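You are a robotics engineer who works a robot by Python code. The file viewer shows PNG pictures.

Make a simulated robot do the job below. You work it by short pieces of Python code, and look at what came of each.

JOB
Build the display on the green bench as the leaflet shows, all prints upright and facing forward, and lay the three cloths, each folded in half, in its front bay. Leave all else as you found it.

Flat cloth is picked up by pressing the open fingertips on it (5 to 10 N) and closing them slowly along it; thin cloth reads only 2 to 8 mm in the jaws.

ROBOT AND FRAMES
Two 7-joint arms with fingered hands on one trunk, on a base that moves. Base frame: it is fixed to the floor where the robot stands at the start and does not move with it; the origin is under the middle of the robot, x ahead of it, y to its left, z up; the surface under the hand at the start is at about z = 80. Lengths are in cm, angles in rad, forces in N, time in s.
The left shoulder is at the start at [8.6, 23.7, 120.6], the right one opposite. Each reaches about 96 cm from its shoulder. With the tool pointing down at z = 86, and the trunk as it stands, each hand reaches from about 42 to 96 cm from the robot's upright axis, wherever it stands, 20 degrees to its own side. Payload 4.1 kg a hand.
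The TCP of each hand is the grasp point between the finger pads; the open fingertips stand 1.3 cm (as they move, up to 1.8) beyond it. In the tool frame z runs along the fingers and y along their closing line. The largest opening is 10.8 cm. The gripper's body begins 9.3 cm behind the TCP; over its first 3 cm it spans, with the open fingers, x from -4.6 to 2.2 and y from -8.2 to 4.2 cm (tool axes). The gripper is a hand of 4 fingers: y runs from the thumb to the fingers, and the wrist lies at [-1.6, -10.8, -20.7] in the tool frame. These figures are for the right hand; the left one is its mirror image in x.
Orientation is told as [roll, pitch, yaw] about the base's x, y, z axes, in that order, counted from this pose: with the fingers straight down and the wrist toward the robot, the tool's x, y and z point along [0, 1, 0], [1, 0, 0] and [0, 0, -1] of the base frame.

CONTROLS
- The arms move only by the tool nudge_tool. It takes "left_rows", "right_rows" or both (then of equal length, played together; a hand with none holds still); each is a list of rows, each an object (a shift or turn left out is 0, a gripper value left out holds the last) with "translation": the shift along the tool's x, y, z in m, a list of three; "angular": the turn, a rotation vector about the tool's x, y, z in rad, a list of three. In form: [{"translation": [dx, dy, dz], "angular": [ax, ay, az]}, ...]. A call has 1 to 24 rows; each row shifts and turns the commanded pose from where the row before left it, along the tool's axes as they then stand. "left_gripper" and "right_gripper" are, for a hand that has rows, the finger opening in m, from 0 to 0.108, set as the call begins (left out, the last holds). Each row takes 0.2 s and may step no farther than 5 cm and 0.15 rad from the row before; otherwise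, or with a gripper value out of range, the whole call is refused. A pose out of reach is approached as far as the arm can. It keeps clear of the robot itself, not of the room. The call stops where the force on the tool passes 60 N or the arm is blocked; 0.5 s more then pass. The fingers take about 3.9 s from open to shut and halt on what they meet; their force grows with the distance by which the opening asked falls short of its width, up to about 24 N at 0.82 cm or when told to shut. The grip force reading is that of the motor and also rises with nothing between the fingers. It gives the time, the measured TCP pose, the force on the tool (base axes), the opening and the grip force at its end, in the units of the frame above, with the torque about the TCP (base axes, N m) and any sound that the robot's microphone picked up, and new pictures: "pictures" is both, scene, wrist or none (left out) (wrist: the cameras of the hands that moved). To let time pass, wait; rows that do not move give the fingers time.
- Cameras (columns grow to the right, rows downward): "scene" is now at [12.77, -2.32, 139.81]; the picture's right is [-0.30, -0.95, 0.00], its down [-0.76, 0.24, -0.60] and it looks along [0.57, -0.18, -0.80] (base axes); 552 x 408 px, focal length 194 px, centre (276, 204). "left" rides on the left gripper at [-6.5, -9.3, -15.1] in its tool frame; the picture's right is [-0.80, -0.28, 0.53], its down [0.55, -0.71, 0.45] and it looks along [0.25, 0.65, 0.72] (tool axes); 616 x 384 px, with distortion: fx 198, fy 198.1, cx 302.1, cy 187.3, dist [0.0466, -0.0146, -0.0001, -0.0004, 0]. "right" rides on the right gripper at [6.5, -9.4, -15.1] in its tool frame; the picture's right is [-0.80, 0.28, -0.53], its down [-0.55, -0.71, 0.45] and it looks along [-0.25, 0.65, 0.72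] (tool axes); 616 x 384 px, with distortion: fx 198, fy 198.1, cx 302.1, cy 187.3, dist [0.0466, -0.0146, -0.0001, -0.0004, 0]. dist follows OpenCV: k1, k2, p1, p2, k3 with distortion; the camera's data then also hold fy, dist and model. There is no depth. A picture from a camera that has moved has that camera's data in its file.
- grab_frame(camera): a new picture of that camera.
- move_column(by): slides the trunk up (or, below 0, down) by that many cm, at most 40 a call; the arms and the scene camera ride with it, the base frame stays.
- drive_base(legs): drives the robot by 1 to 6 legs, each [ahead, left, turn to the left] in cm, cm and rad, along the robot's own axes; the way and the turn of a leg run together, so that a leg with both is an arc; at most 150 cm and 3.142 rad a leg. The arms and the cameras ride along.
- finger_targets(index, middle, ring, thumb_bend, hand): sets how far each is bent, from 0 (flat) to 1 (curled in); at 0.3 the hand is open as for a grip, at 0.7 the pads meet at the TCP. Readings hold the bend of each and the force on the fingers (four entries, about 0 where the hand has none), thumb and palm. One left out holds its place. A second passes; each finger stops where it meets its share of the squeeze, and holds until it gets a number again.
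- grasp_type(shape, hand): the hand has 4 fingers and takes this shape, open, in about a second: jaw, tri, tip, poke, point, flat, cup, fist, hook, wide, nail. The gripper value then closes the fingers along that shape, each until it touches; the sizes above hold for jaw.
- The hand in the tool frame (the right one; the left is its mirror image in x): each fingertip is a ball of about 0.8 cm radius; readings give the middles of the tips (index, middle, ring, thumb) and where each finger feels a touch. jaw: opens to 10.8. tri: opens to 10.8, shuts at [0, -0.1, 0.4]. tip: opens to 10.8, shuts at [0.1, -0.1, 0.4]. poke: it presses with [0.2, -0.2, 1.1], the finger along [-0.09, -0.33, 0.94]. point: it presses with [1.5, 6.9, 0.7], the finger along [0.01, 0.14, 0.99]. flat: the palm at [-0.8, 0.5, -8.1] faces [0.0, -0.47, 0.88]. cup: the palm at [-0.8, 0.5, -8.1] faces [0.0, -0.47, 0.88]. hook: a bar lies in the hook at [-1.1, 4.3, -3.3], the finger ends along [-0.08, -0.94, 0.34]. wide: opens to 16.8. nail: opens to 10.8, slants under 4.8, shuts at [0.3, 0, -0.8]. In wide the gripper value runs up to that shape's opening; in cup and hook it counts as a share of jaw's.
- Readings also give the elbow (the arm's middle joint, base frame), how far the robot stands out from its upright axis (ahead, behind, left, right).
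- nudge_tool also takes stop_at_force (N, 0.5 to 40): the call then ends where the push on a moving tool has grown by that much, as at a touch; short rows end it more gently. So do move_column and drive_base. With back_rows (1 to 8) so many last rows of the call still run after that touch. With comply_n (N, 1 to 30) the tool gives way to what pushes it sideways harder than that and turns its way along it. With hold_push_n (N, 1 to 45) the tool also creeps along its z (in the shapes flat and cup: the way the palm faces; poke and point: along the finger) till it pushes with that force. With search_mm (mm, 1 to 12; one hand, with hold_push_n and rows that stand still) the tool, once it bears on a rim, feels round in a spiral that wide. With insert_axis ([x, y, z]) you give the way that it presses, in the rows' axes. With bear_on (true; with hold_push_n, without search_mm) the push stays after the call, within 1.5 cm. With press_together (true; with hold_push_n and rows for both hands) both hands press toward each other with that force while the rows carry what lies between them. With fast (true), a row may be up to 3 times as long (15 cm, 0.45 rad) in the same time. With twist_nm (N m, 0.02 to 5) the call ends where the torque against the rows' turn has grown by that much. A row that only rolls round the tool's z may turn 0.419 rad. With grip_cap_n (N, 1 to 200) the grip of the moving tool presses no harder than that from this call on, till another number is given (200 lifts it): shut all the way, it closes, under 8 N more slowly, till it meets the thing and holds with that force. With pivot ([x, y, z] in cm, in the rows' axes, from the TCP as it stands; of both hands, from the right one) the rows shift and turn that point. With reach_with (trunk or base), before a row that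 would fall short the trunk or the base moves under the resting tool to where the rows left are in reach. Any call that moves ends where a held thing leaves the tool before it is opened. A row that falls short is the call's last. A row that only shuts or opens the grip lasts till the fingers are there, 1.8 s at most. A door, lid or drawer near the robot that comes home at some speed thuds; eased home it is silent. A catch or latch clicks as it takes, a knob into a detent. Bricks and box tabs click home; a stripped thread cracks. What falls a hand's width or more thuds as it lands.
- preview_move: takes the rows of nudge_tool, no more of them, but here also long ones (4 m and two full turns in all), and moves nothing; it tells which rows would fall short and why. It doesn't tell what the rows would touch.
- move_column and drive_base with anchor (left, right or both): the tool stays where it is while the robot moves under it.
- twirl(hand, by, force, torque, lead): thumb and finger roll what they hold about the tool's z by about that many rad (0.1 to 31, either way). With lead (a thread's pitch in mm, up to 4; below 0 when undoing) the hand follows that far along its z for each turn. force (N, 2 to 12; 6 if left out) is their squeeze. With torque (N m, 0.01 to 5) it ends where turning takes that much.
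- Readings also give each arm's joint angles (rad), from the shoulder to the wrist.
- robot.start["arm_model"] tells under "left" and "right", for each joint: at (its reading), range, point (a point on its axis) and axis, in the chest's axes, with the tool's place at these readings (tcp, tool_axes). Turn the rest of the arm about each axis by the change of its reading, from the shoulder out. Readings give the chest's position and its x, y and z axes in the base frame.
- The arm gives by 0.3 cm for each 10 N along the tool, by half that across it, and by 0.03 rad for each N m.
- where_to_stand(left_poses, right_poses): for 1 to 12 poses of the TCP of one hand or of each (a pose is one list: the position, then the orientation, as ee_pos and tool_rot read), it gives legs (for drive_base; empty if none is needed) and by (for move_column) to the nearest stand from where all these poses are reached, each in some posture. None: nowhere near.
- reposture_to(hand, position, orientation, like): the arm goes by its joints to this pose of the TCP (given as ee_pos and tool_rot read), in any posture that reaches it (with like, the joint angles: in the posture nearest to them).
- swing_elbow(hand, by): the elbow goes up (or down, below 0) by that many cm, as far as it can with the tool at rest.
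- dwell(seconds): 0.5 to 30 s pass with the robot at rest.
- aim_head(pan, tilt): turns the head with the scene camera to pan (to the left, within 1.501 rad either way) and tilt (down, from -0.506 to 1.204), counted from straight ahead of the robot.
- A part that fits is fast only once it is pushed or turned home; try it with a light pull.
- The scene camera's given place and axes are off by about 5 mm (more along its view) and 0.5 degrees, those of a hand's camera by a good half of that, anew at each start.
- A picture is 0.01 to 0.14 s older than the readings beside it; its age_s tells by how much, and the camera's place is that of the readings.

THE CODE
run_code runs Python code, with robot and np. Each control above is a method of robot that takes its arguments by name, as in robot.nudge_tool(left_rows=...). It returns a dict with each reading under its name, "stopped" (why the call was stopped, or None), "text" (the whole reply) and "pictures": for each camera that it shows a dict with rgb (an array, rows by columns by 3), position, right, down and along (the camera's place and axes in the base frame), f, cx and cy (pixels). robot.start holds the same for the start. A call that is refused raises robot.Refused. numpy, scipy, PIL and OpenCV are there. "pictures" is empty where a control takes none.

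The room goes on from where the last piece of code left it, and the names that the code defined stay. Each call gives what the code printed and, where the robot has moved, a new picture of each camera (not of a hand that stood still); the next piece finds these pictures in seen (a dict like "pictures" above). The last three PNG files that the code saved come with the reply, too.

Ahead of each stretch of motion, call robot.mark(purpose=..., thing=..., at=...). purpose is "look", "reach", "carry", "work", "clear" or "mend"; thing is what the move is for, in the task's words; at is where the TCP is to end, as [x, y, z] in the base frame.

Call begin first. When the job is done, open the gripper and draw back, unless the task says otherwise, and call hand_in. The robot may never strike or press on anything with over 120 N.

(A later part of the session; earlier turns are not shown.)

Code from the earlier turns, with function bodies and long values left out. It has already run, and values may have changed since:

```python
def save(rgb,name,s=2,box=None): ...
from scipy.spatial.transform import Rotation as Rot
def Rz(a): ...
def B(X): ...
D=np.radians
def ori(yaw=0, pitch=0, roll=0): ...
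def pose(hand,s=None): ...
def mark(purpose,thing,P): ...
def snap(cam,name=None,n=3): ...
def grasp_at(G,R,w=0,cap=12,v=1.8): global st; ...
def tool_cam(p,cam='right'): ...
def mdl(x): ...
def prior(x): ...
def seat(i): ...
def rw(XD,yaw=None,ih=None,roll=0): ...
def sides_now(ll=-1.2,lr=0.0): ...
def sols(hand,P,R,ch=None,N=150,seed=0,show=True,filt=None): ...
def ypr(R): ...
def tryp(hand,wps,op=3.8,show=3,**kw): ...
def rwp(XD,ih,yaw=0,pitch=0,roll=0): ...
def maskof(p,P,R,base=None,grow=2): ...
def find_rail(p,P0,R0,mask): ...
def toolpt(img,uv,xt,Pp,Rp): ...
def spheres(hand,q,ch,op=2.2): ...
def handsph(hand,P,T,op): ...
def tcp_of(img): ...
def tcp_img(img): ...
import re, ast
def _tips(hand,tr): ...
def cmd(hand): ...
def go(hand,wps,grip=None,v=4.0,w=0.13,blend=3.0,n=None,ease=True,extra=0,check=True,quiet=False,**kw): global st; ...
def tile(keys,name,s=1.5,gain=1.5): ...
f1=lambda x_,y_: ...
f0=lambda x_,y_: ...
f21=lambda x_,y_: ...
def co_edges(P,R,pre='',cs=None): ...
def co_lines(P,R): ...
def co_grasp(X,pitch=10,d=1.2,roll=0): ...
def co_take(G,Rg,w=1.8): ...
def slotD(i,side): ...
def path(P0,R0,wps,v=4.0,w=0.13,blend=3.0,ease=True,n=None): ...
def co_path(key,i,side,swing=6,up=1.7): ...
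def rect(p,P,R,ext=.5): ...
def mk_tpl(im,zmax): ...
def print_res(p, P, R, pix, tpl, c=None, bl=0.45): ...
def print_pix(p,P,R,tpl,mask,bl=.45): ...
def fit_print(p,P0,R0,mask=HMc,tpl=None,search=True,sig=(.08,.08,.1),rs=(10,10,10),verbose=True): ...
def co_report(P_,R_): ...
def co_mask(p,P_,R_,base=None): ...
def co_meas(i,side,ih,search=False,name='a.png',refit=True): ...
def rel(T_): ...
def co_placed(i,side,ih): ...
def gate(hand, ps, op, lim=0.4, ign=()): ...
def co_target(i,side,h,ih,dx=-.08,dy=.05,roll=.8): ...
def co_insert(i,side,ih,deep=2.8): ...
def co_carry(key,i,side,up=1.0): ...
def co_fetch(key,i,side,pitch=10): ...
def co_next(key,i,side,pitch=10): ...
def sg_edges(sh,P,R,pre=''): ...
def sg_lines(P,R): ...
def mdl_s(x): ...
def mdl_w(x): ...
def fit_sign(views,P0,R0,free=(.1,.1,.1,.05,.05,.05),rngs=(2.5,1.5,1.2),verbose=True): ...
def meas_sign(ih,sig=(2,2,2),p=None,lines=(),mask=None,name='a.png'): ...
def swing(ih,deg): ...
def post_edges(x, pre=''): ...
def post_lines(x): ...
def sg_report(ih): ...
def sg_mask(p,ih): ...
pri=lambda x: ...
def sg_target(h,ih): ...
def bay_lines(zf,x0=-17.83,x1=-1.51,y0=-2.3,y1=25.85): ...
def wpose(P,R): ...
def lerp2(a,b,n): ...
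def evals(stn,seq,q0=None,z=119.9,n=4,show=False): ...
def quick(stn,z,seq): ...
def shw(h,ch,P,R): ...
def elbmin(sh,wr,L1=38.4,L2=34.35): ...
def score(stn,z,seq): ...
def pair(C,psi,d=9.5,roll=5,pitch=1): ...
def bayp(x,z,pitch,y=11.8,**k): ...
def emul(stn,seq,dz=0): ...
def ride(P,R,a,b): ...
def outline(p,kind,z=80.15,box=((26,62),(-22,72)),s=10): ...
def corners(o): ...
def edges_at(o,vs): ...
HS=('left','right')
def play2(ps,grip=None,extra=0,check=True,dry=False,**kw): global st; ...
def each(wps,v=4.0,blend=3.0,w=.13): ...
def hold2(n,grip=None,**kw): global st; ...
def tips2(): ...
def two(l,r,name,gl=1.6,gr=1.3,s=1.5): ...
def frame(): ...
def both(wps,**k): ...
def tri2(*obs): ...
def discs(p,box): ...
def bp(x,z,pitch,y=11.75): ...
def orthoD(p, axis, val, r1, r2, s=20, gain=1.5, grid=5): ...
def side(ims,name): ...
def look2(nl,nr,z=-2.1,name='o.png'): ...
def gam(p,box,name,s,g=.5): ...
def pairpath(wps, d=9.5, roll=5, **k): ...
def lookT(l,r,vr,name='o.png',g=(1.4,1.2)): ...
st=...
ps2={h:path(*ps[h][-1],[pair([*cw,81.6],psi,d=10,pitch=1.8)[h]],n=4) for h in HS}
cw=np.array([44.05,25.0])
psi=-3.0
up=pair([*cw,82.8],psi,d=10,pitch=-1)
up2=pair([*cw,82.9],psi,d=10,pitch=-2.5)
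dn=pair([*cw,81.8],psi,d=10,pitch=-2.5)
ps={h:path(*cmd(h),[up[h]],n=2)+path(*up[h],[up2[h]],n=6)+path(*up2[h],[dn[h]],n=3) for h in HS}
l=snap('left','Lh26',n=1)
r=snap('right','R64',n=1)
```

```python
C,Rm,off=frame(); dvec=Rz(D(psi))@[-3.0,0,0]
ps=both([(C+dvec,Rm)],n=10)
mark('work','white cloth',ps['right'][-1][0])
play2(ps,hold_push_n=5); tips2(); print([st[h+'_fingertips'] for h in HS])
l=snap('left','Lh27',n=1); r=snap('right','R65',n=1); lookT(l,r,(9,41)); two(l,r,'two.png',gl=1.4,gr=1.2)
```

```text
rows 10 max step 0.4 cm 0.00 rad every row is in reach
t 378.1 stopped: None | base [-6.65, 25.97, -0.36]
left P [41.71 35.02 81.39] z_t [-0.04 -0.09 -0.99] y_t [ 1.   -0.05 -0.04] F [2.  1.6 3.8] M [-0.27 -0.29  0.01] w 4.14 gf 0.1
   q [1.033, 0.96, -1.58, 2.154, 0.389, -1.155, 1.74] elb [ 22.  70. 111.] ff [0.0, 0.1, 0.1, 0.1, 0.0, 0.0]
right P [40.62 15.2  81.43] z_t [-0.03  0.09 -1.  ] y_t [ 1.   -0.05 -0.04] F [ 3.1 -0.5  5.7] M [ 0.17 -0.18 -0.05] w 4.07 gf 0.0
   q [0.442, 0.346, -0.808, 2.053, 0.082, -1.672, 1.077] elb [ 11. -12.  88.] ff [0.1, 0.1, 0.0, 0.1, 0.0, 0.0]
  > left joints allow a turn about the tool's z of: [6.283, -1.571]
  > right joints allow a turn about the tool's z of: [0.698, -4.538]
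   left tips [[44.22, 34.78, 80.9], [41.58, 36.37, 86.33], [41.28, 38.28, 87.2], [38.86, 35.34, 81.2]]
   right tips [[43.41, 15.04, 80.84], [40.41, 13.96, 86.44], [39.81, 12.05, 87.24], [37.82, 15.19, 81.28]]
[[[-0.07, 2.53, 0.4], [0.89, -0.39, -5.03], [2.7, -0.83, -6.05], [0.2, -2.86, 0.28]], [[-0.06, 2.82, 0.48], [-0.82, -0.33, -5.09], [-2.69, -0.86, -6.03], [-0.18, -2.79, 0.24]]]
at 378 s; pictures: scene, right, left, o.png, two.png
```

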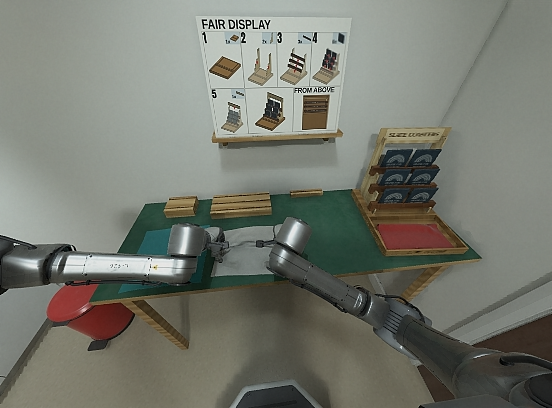

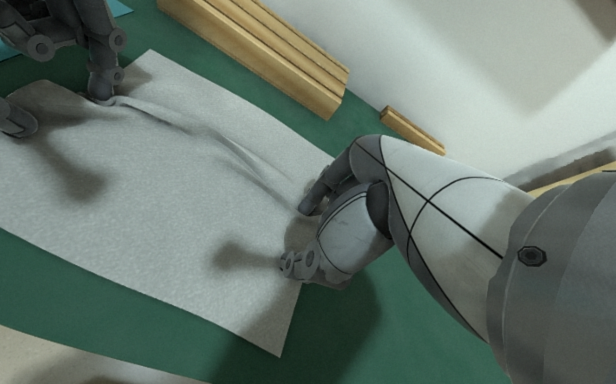

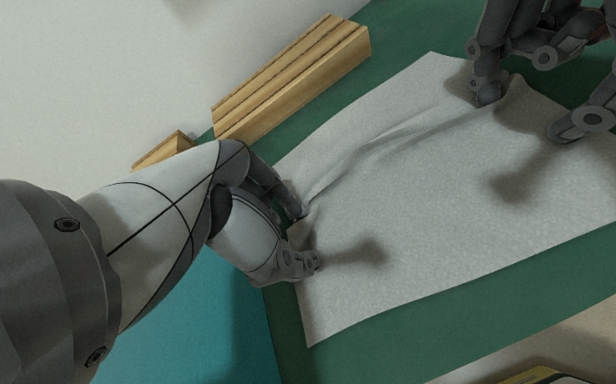

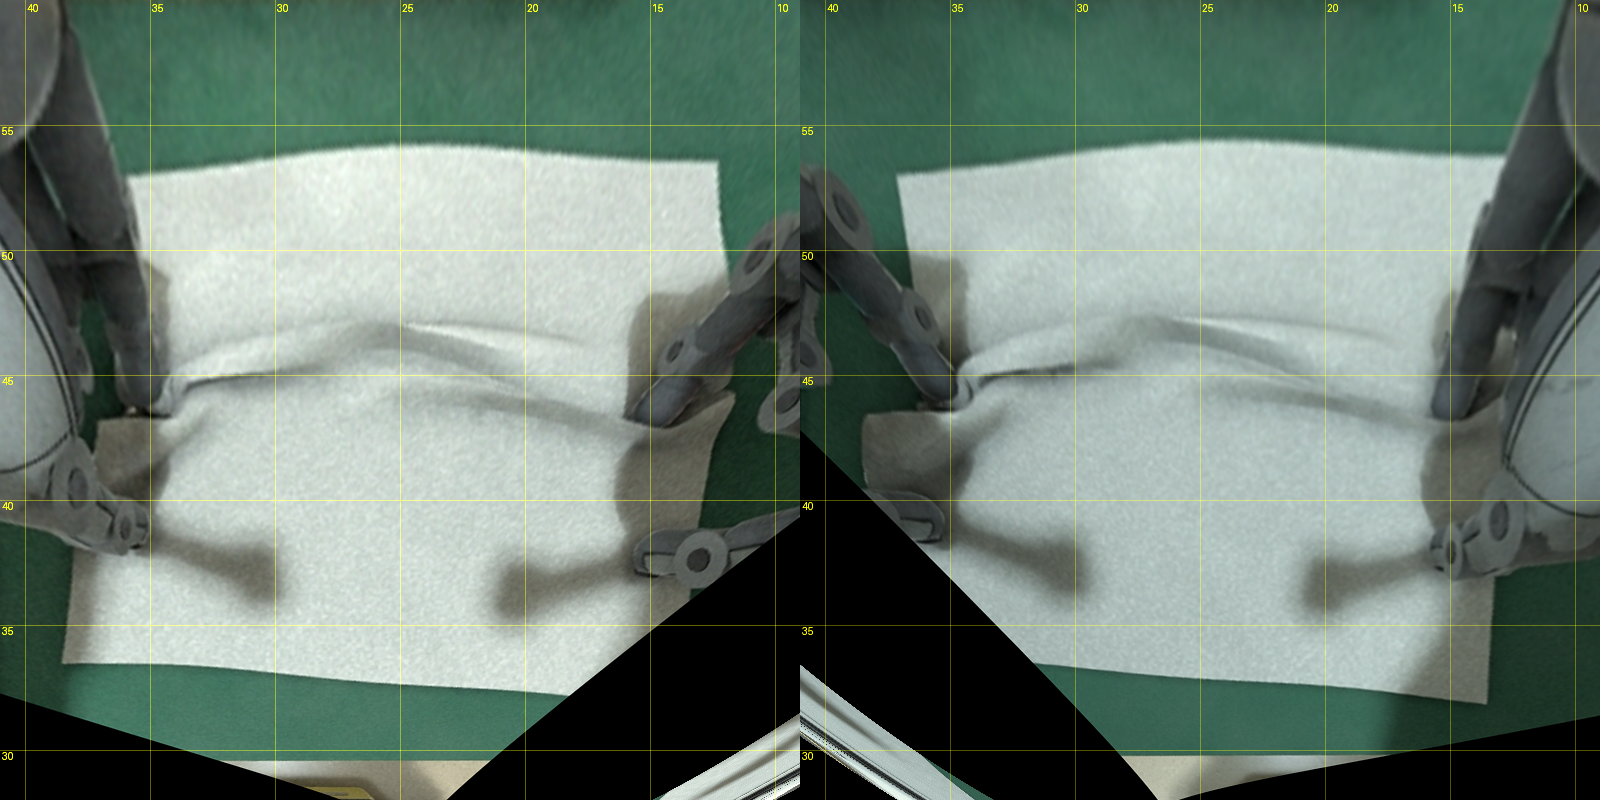

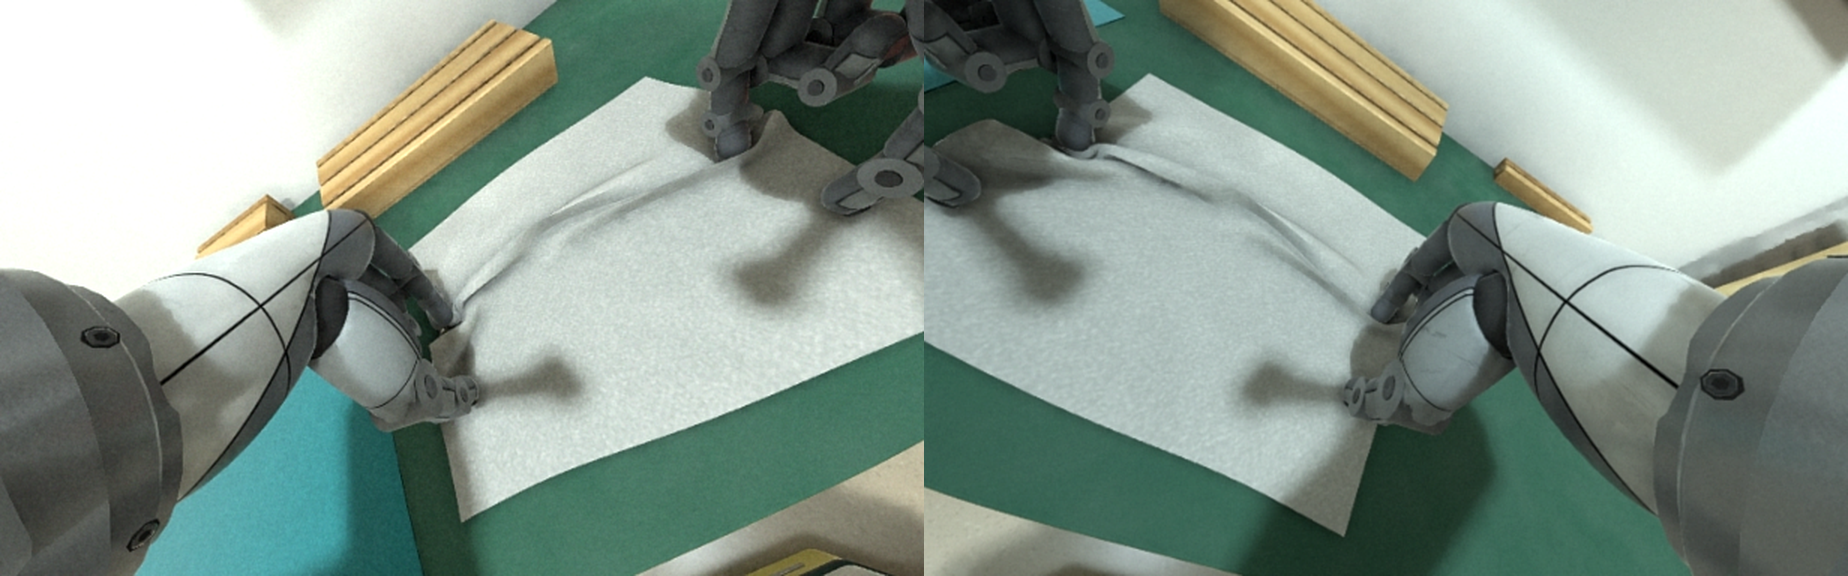

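```python
l=snap('left','Lh27',n=6); r=snap('right','R65',n=6)
def gam(p,box,name,s,g=1.0,k=1.5): save(np.clip(255*(p['rgb']/255*k)**g,0,255),name,s,box)
gam(r,(0,55,140,145),'z1.png',11,k=1.6,g=.9); gam(l,(270,180,350,280),'z2.png',11,k=1.9,g=.9); gam(l,(450,55,590,150),'z3.png',10,k=1.7,g=.9)
```

```text
at 378 s; pictures: z1.png, z2.png, z3.png
```

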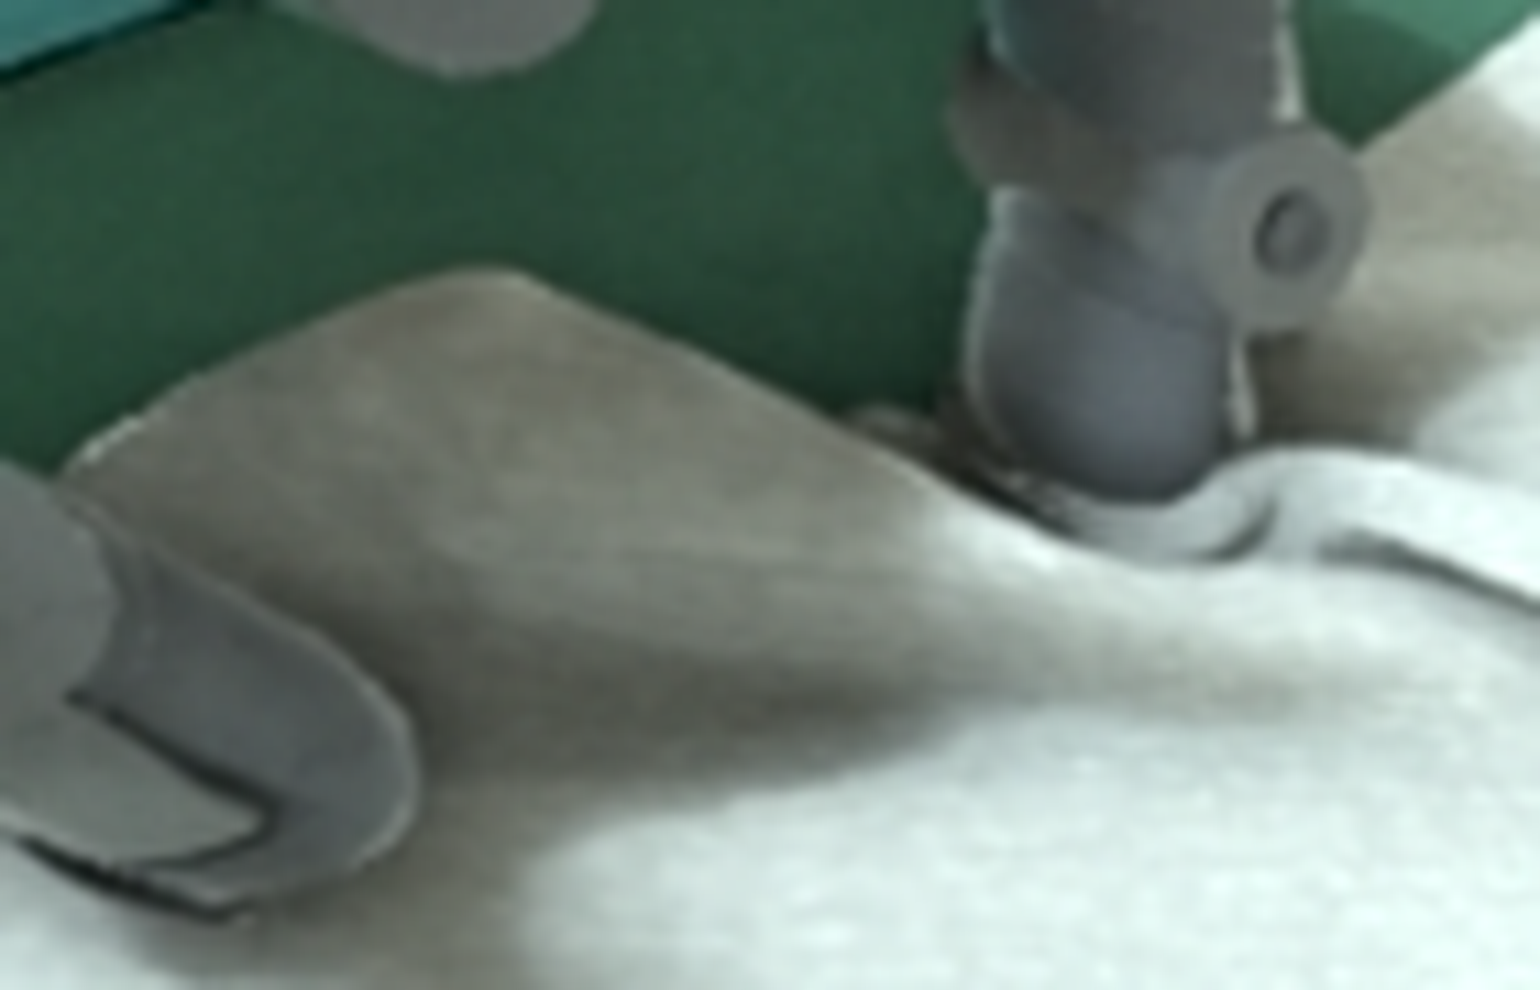

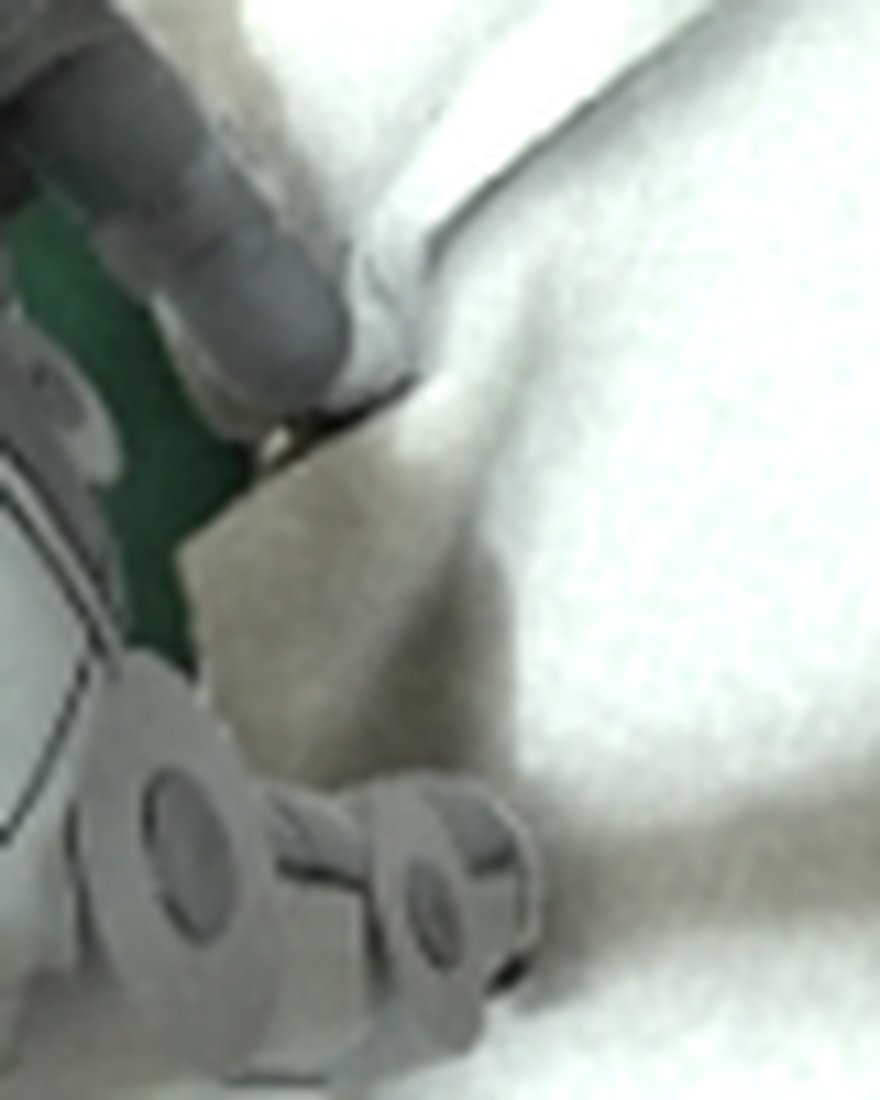

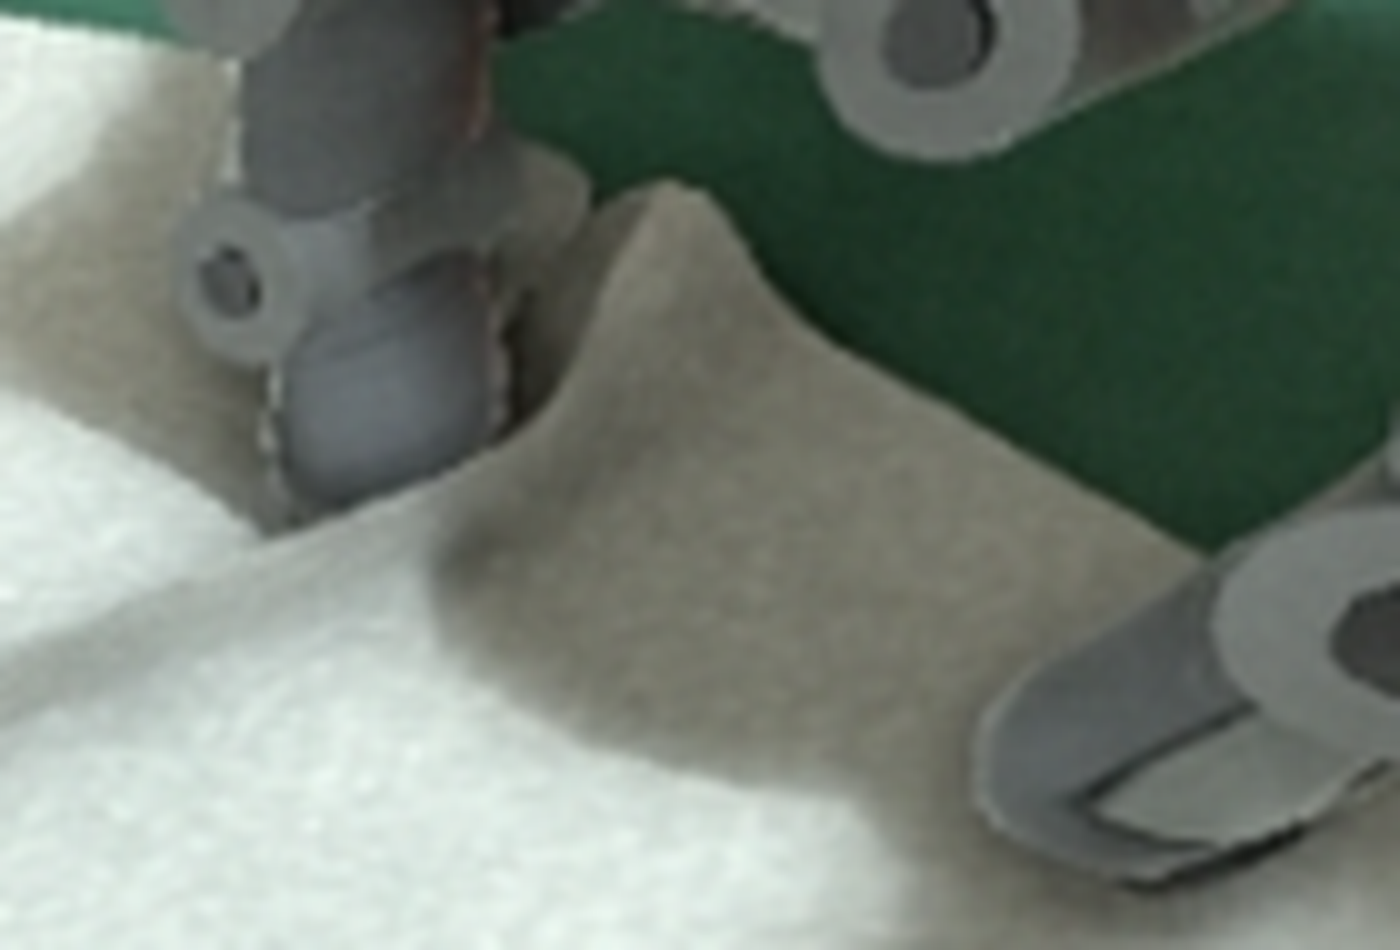

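```python
def pitch_about(h,dp,n,piv=(0,2.0,.4)):
    P,R=cmd(h); ax=Rz(D(psi))@[0,1,0]; X=P+R@np.array(piv); out=[]
    for t in np.linspace(0,1,n+1)[1:]:
        Q=Rot.from_rotvec(-D(dp)*t*ax).as_matrix(); out.append((X+Q@(P-X),Q@R))
    return out
ps={h:pitch_about(h,4.0,5) for h in HS}; print(ypr(ps['right'][-1][1]))
play2(ps,grip=0,extra=3,hold_push_n=6,grip_cap_n=15); tips2(); print([st[h+'_fingertips'] for h in HS])
l=snap('left','Lh28',n=2); r=snap('right','R66',n=2); lookT(l,r,(9,41))
gam(r,(0,55,140,145),'z1.png',9,k=1.6,g=.9); gam(l,(450,55,590,150),'z3.png',9,k=1.7,g=.9)
```

```text
[-3.   1.5  5. ]
rows 8 max step 0.0 cm 0.01 rad every row is in reach
t 380.2 stopped: None | base [-6.64, 25.97, -0.36]
left P [41.54 35.07 81.09] z_t [ 0.01 -0.09 -1.  ] y_t [ 1.   -0.06  0.02] F [-0.8  0.7  0.9] M [ 0.05 -0.12 -0.13] w 2.55 gf 15.0
   q [0.995, 0.96, -1.581, 2.162, 0.283, -1.168, 1.766] elb [ 21.  71. 110.] ff [0.0, 0.1, 0.0, 0.1, 0.0, 0.1]
right P [40.57 15.34 81.15] z_t [ 0.03  0.09 -1.  ] y_t [ 1.   -0.05  0.03] F [-0.1  1.4  2.3] M [0.12 0.02 0.05] w 2.04 gf 15.3
   q [0.414, 0.354, -0.84, 2.061, 0.003, -1.621, 1.093] elb [ 10. -12.  87.] ff [0.0, 0.1, 0.0, 0.0, 0.0, 0.1]
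  > left_mean force: [-1.48, 2.6, 5.76]
  > right_mean force: [-0.91, 0.69, 4.43]
  > left joints allow a turn about the tool's z of: [6.283, -1.571]
  > right joints allow a turn about the tool's z of: [0.698, -4.712]
   left tips [[42.68, 34.82, 81.01], [41.12, 36.47, 86.52], [40.86, 38.29, 87.1], [41.11, 34.95, 81.23]]
   right tips [[41.61, 15.5, 81.12], [39.97, 14.0, 86.7], [39.39, 12.06, 87.38], [40.16, 15.57, 81.23]]
[[[-0.17, 1.15, 0.12], [0.89, -0.4, -5.54], [2.63, -0.75, -6.28], [-0.16, -0.42, -0.13]], [[0.2, 1.03, 0.07], [-0.87, -0.38, -5.66], [-2.77, -0.84, -6.53], [0.21, -0.41, -0.07]]]
at 381 s; pictures: scene, right, left, o.png, z1.png, z3.png
```

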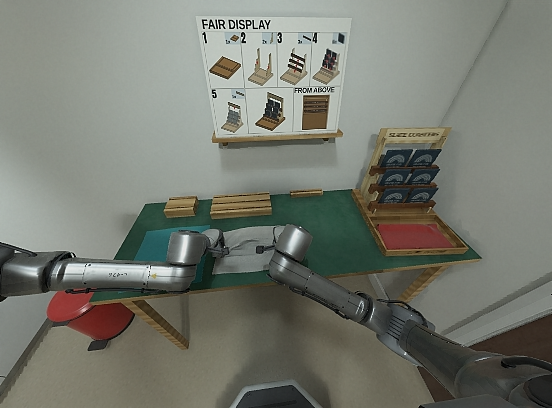

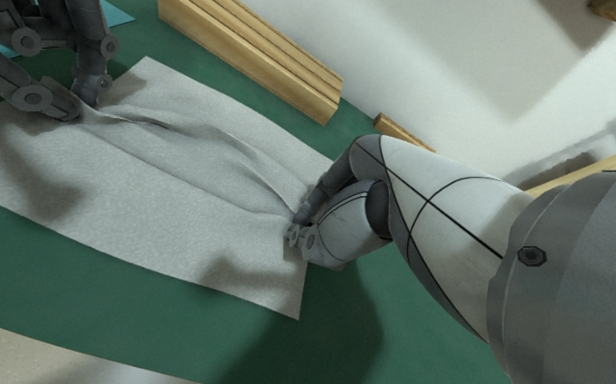

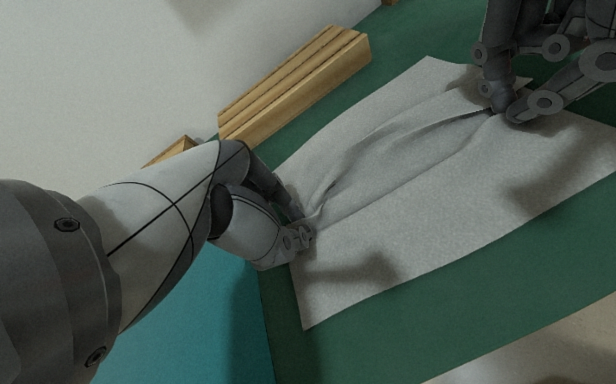

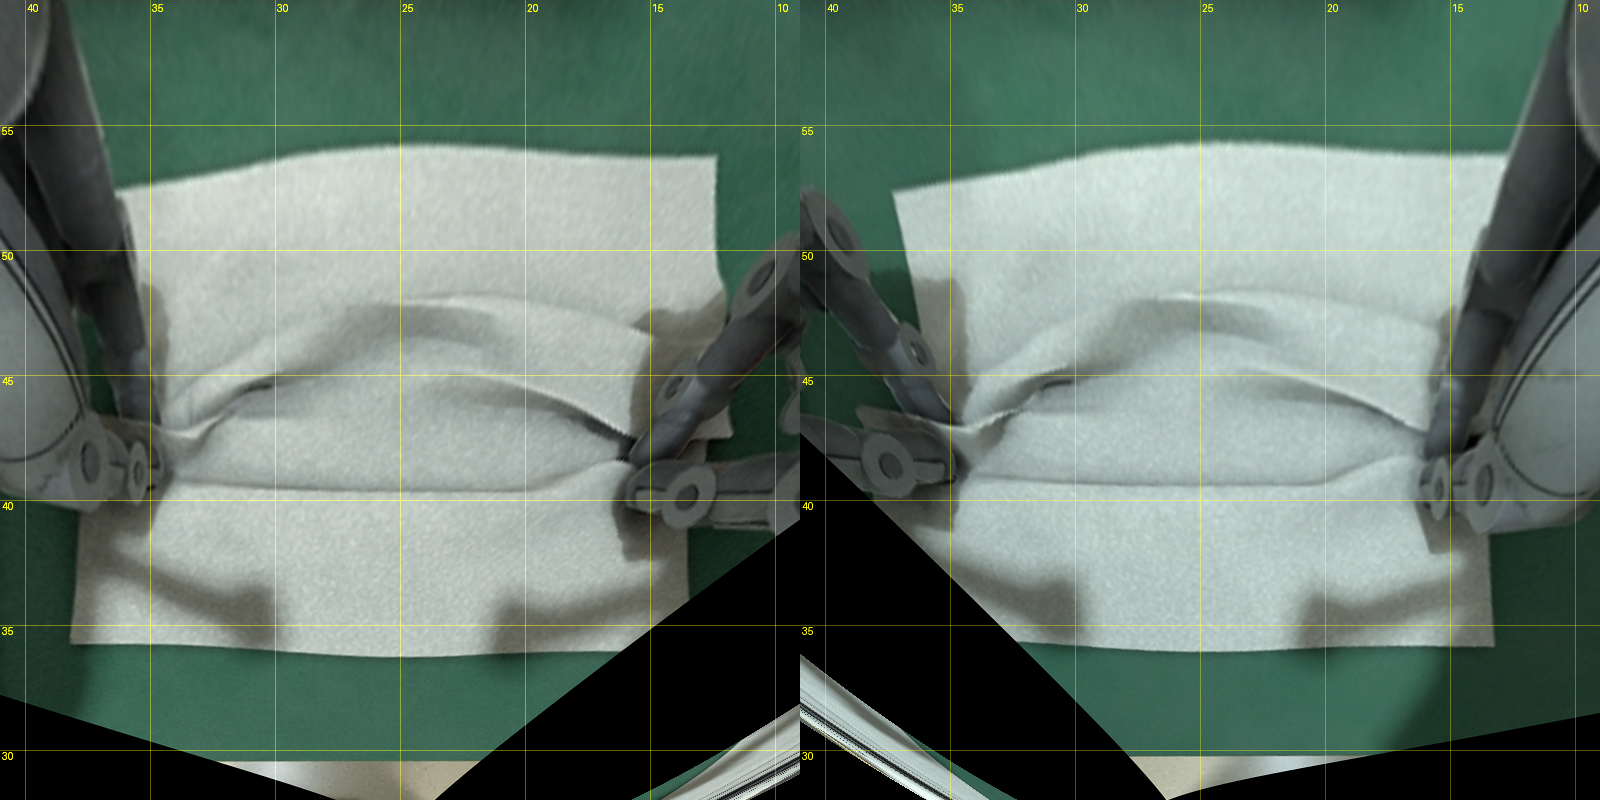

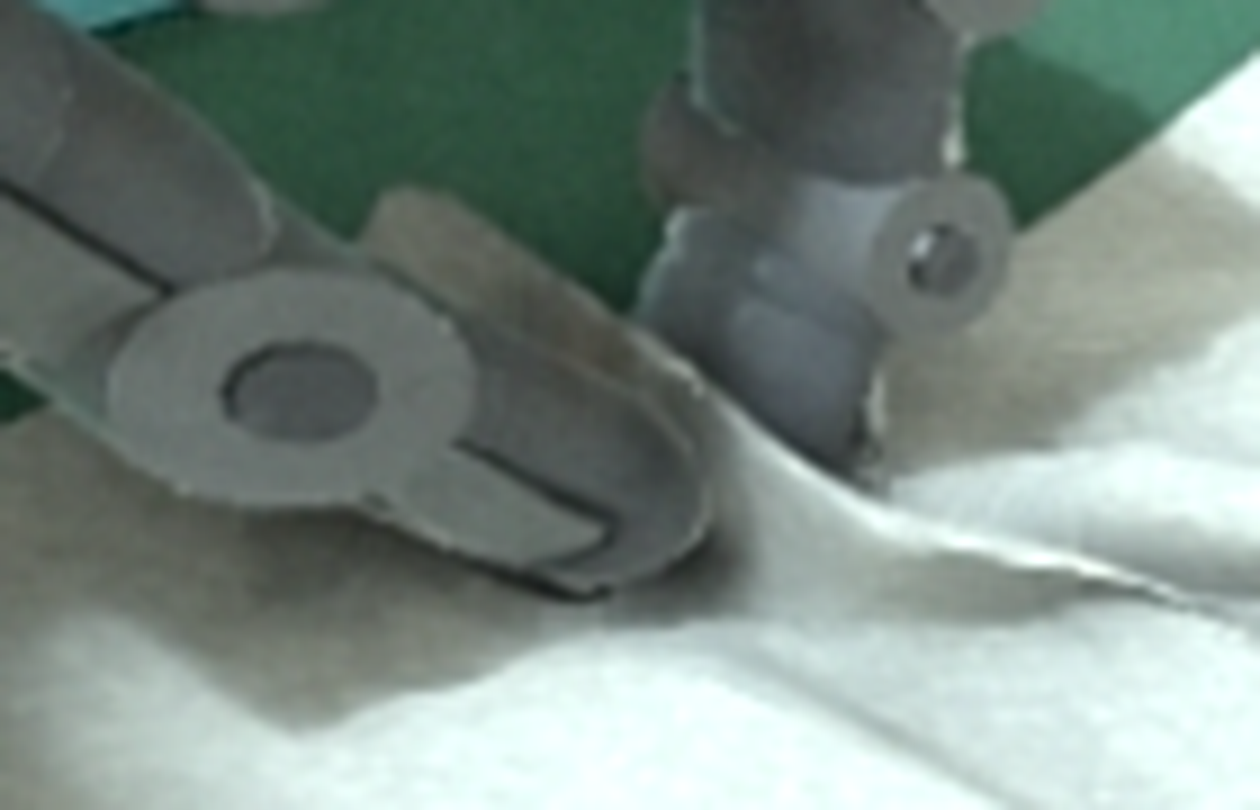

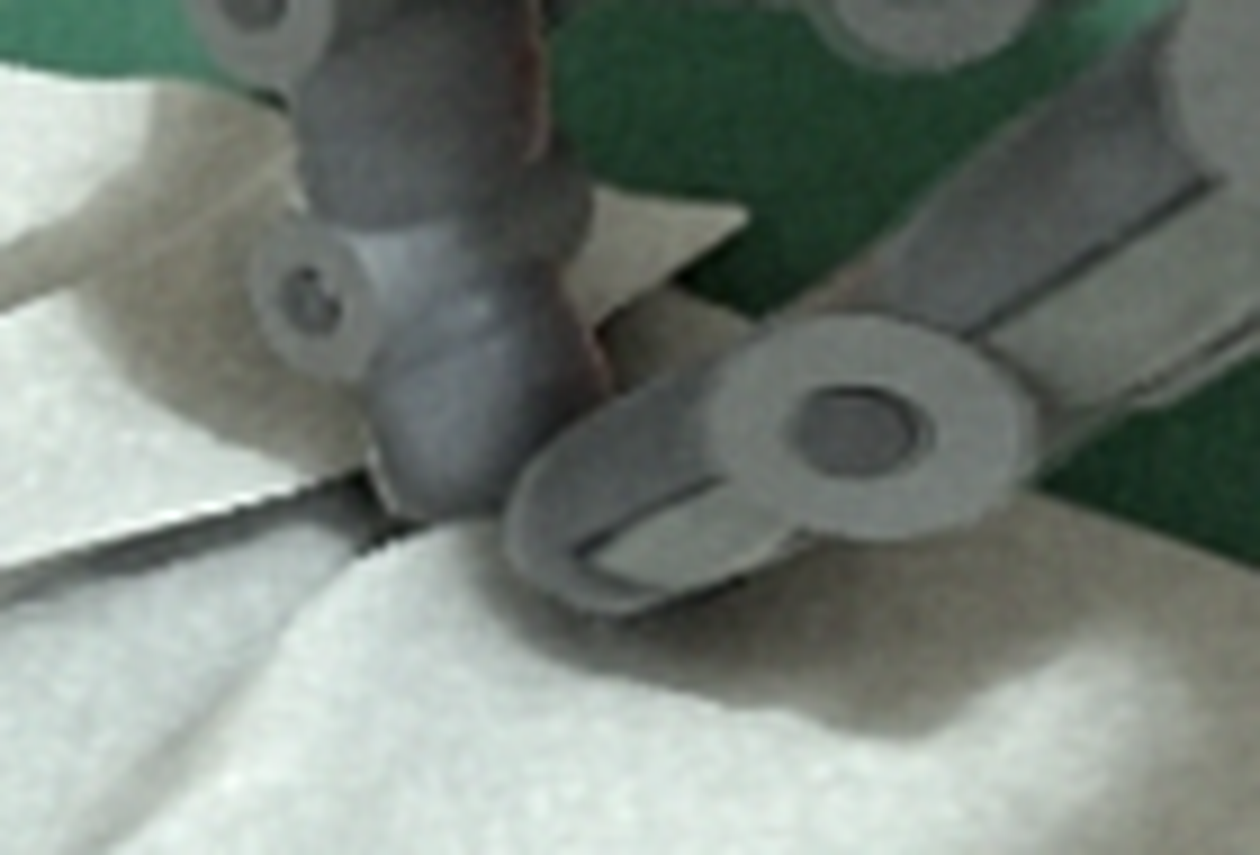

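```python
def tipsnow():
    t=robot.preview_move(left_rows=[{'translation':[0,0,0]}],right_rows=[{'translation':[0,0,0]}])['text']; o={}
    for h in HS:
        l_=[a for a in t.split('\n') if a.startswith(h+' fingertips')][0]; T_=B(np.array(ast.literal_eval(l_.split('):')[1].strip()))); o[h]=T_
        print(h,'index',T_[0].round(1),'thumb',T_[3].round(1),'dist %.2f'%np.linalg.norm(T_[0]-T_[3]))
    return o
tipsnow()
C,Rm,off=frame(); print(C,ypr(Rm))
ps=both([(C+[0,0,3.5],Rm)],n=6)
mark('carry','white cloth',ps['right'][-1][0]+[0,0,14])
play2(ps,extra=1); tips2(); print([st[h+'_fingertips'] for h in HS])
l=snap('left','Lh29',n=2); r=snap('right','R67',n=2); two(l,r,'two.png',gl=1.4,gr=1.2)
```

```text
left index [42.7 34.8 81. ] thumb [41.1 34.9 81.1] dist 1.62
right index [41.5 15.4 81. ] thumb [40.1 15.5 81.1] dist 1.44
[41.04 25.18 81.3 ] [-3.   1.5 -0. ]
rows 7 max step 0.9 cm 0.00 rad every row is in reach
t 382.1 stopped: stopped in row 6 (right hand): the held thing left the tool; the commanded pose is now the measured one | base [-6.66, 25.97, -0.36]
left P [41.51 34.97 84.37] z_t [ 0.02 -0.09 -1.  ] y_t [ 1.   -0.06  0.02] F [-1.4 -0.4 -1.2] M [ 0.11 -0.3   0.02] w 1.29 gf 14.9
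   q [1.035, 0.99, -1.55, 2.225, 0.346, -1.208, 1.751] elb [ 21.  71. 112.] ff [0.0, 0.1, 0.0, 0.0, 0.1, 0.2]
right P [40.46 15.22 84.32] z_t [ 0.03  0.09 -1.  ] y_t [ 1.   -0.05  0.03] F [-1.   1.3 -0.4] M [ 0.04 -0.1  -0.08] w 0.33 gf 0.0
   q [0.449, 0.344, -0.808, 2.115, 0.033, -1.707, 1.075] elb [ 11. -11.  88.] ff [0.0, 0.0, 0.0, 0.0, 0.1, 0.0]
  > left joints allow a turn about the tool's z of: [6.283, -1.396]
  > right joints allow a turn about the tool's z of: [0.524, -4.712]
  > stopped in row 6 (right hand): the held thing left the tool; the commanded pose is now the measured one
   left tips [[42.69, 34.68, 84.15], [41.16, 36.47, 90.56], [41.19, 38.46, 91.18], [41.2, 34.75, 84.25]]
   right tips [[41.69, 15.33, 84.0], [39.67, 13.72, 89.59], [39.26, 12.02, 90.41], [40.06, 15.5, 84.07]]
[[[-0.2, 1.19, 0.27], [0.91, -0.29, -6.31], [2.83, -0.36, -7.11], [-0.23, -0.3, 0.13]], [[0.14, 1.21, 0.37], [-1.06, -0.56, -5.4], [-2.7, -0.86, -6.38], [0.24, -0.42, 0.26]]]
at 382 s; pictures: scene, right, left, two.png
```

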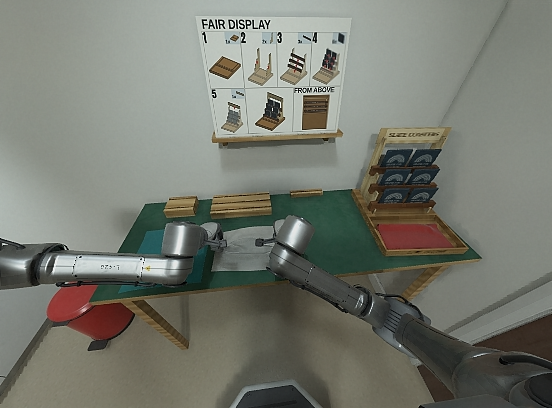

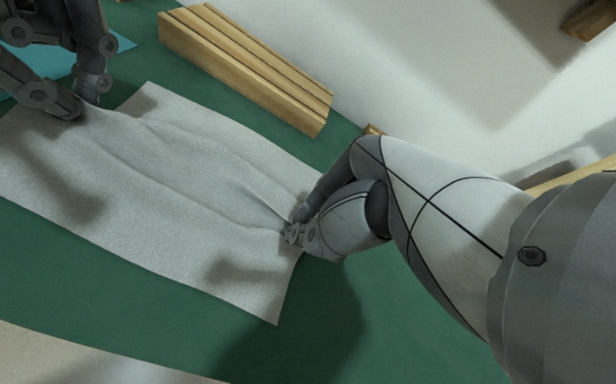

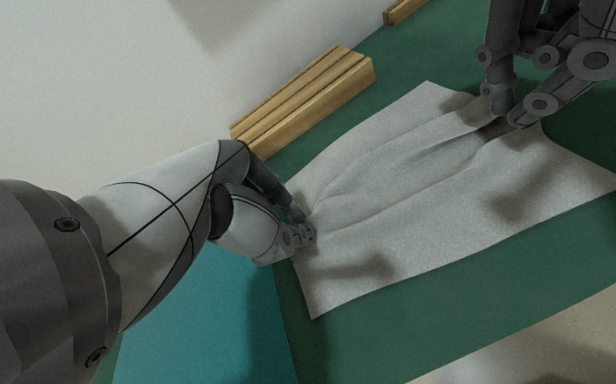

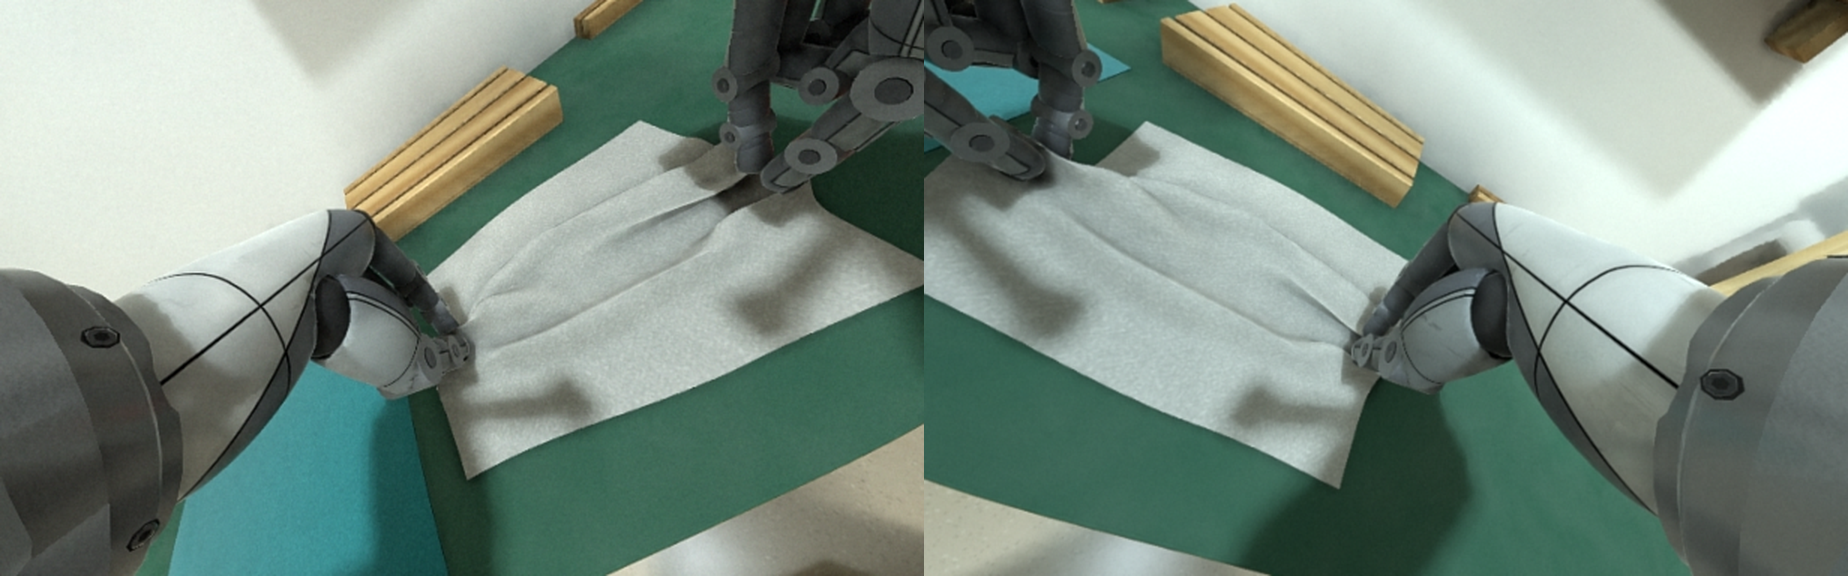

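```python
l=snap('left','Lh29',n=5); r=snap('right','R67',n=5); lookT(l,r,(9,41))
gam(r,(0,55,170,175),'z1.png',9,k=1.6,g=.9); gam(l,(410,60,600,200),'z3.png',8,k=1.7,g=.9); tipsnow();
```

```text
left index [42.7 34.7 84.1] thumb [41.2 34.8 84.3] dist 1.45
right index [41.6 15.3 84. ] thumb [40.  15.5 83.9] dist 1.57
at 382 s; pictures: scene, o.png, z1.png, z3.png
```

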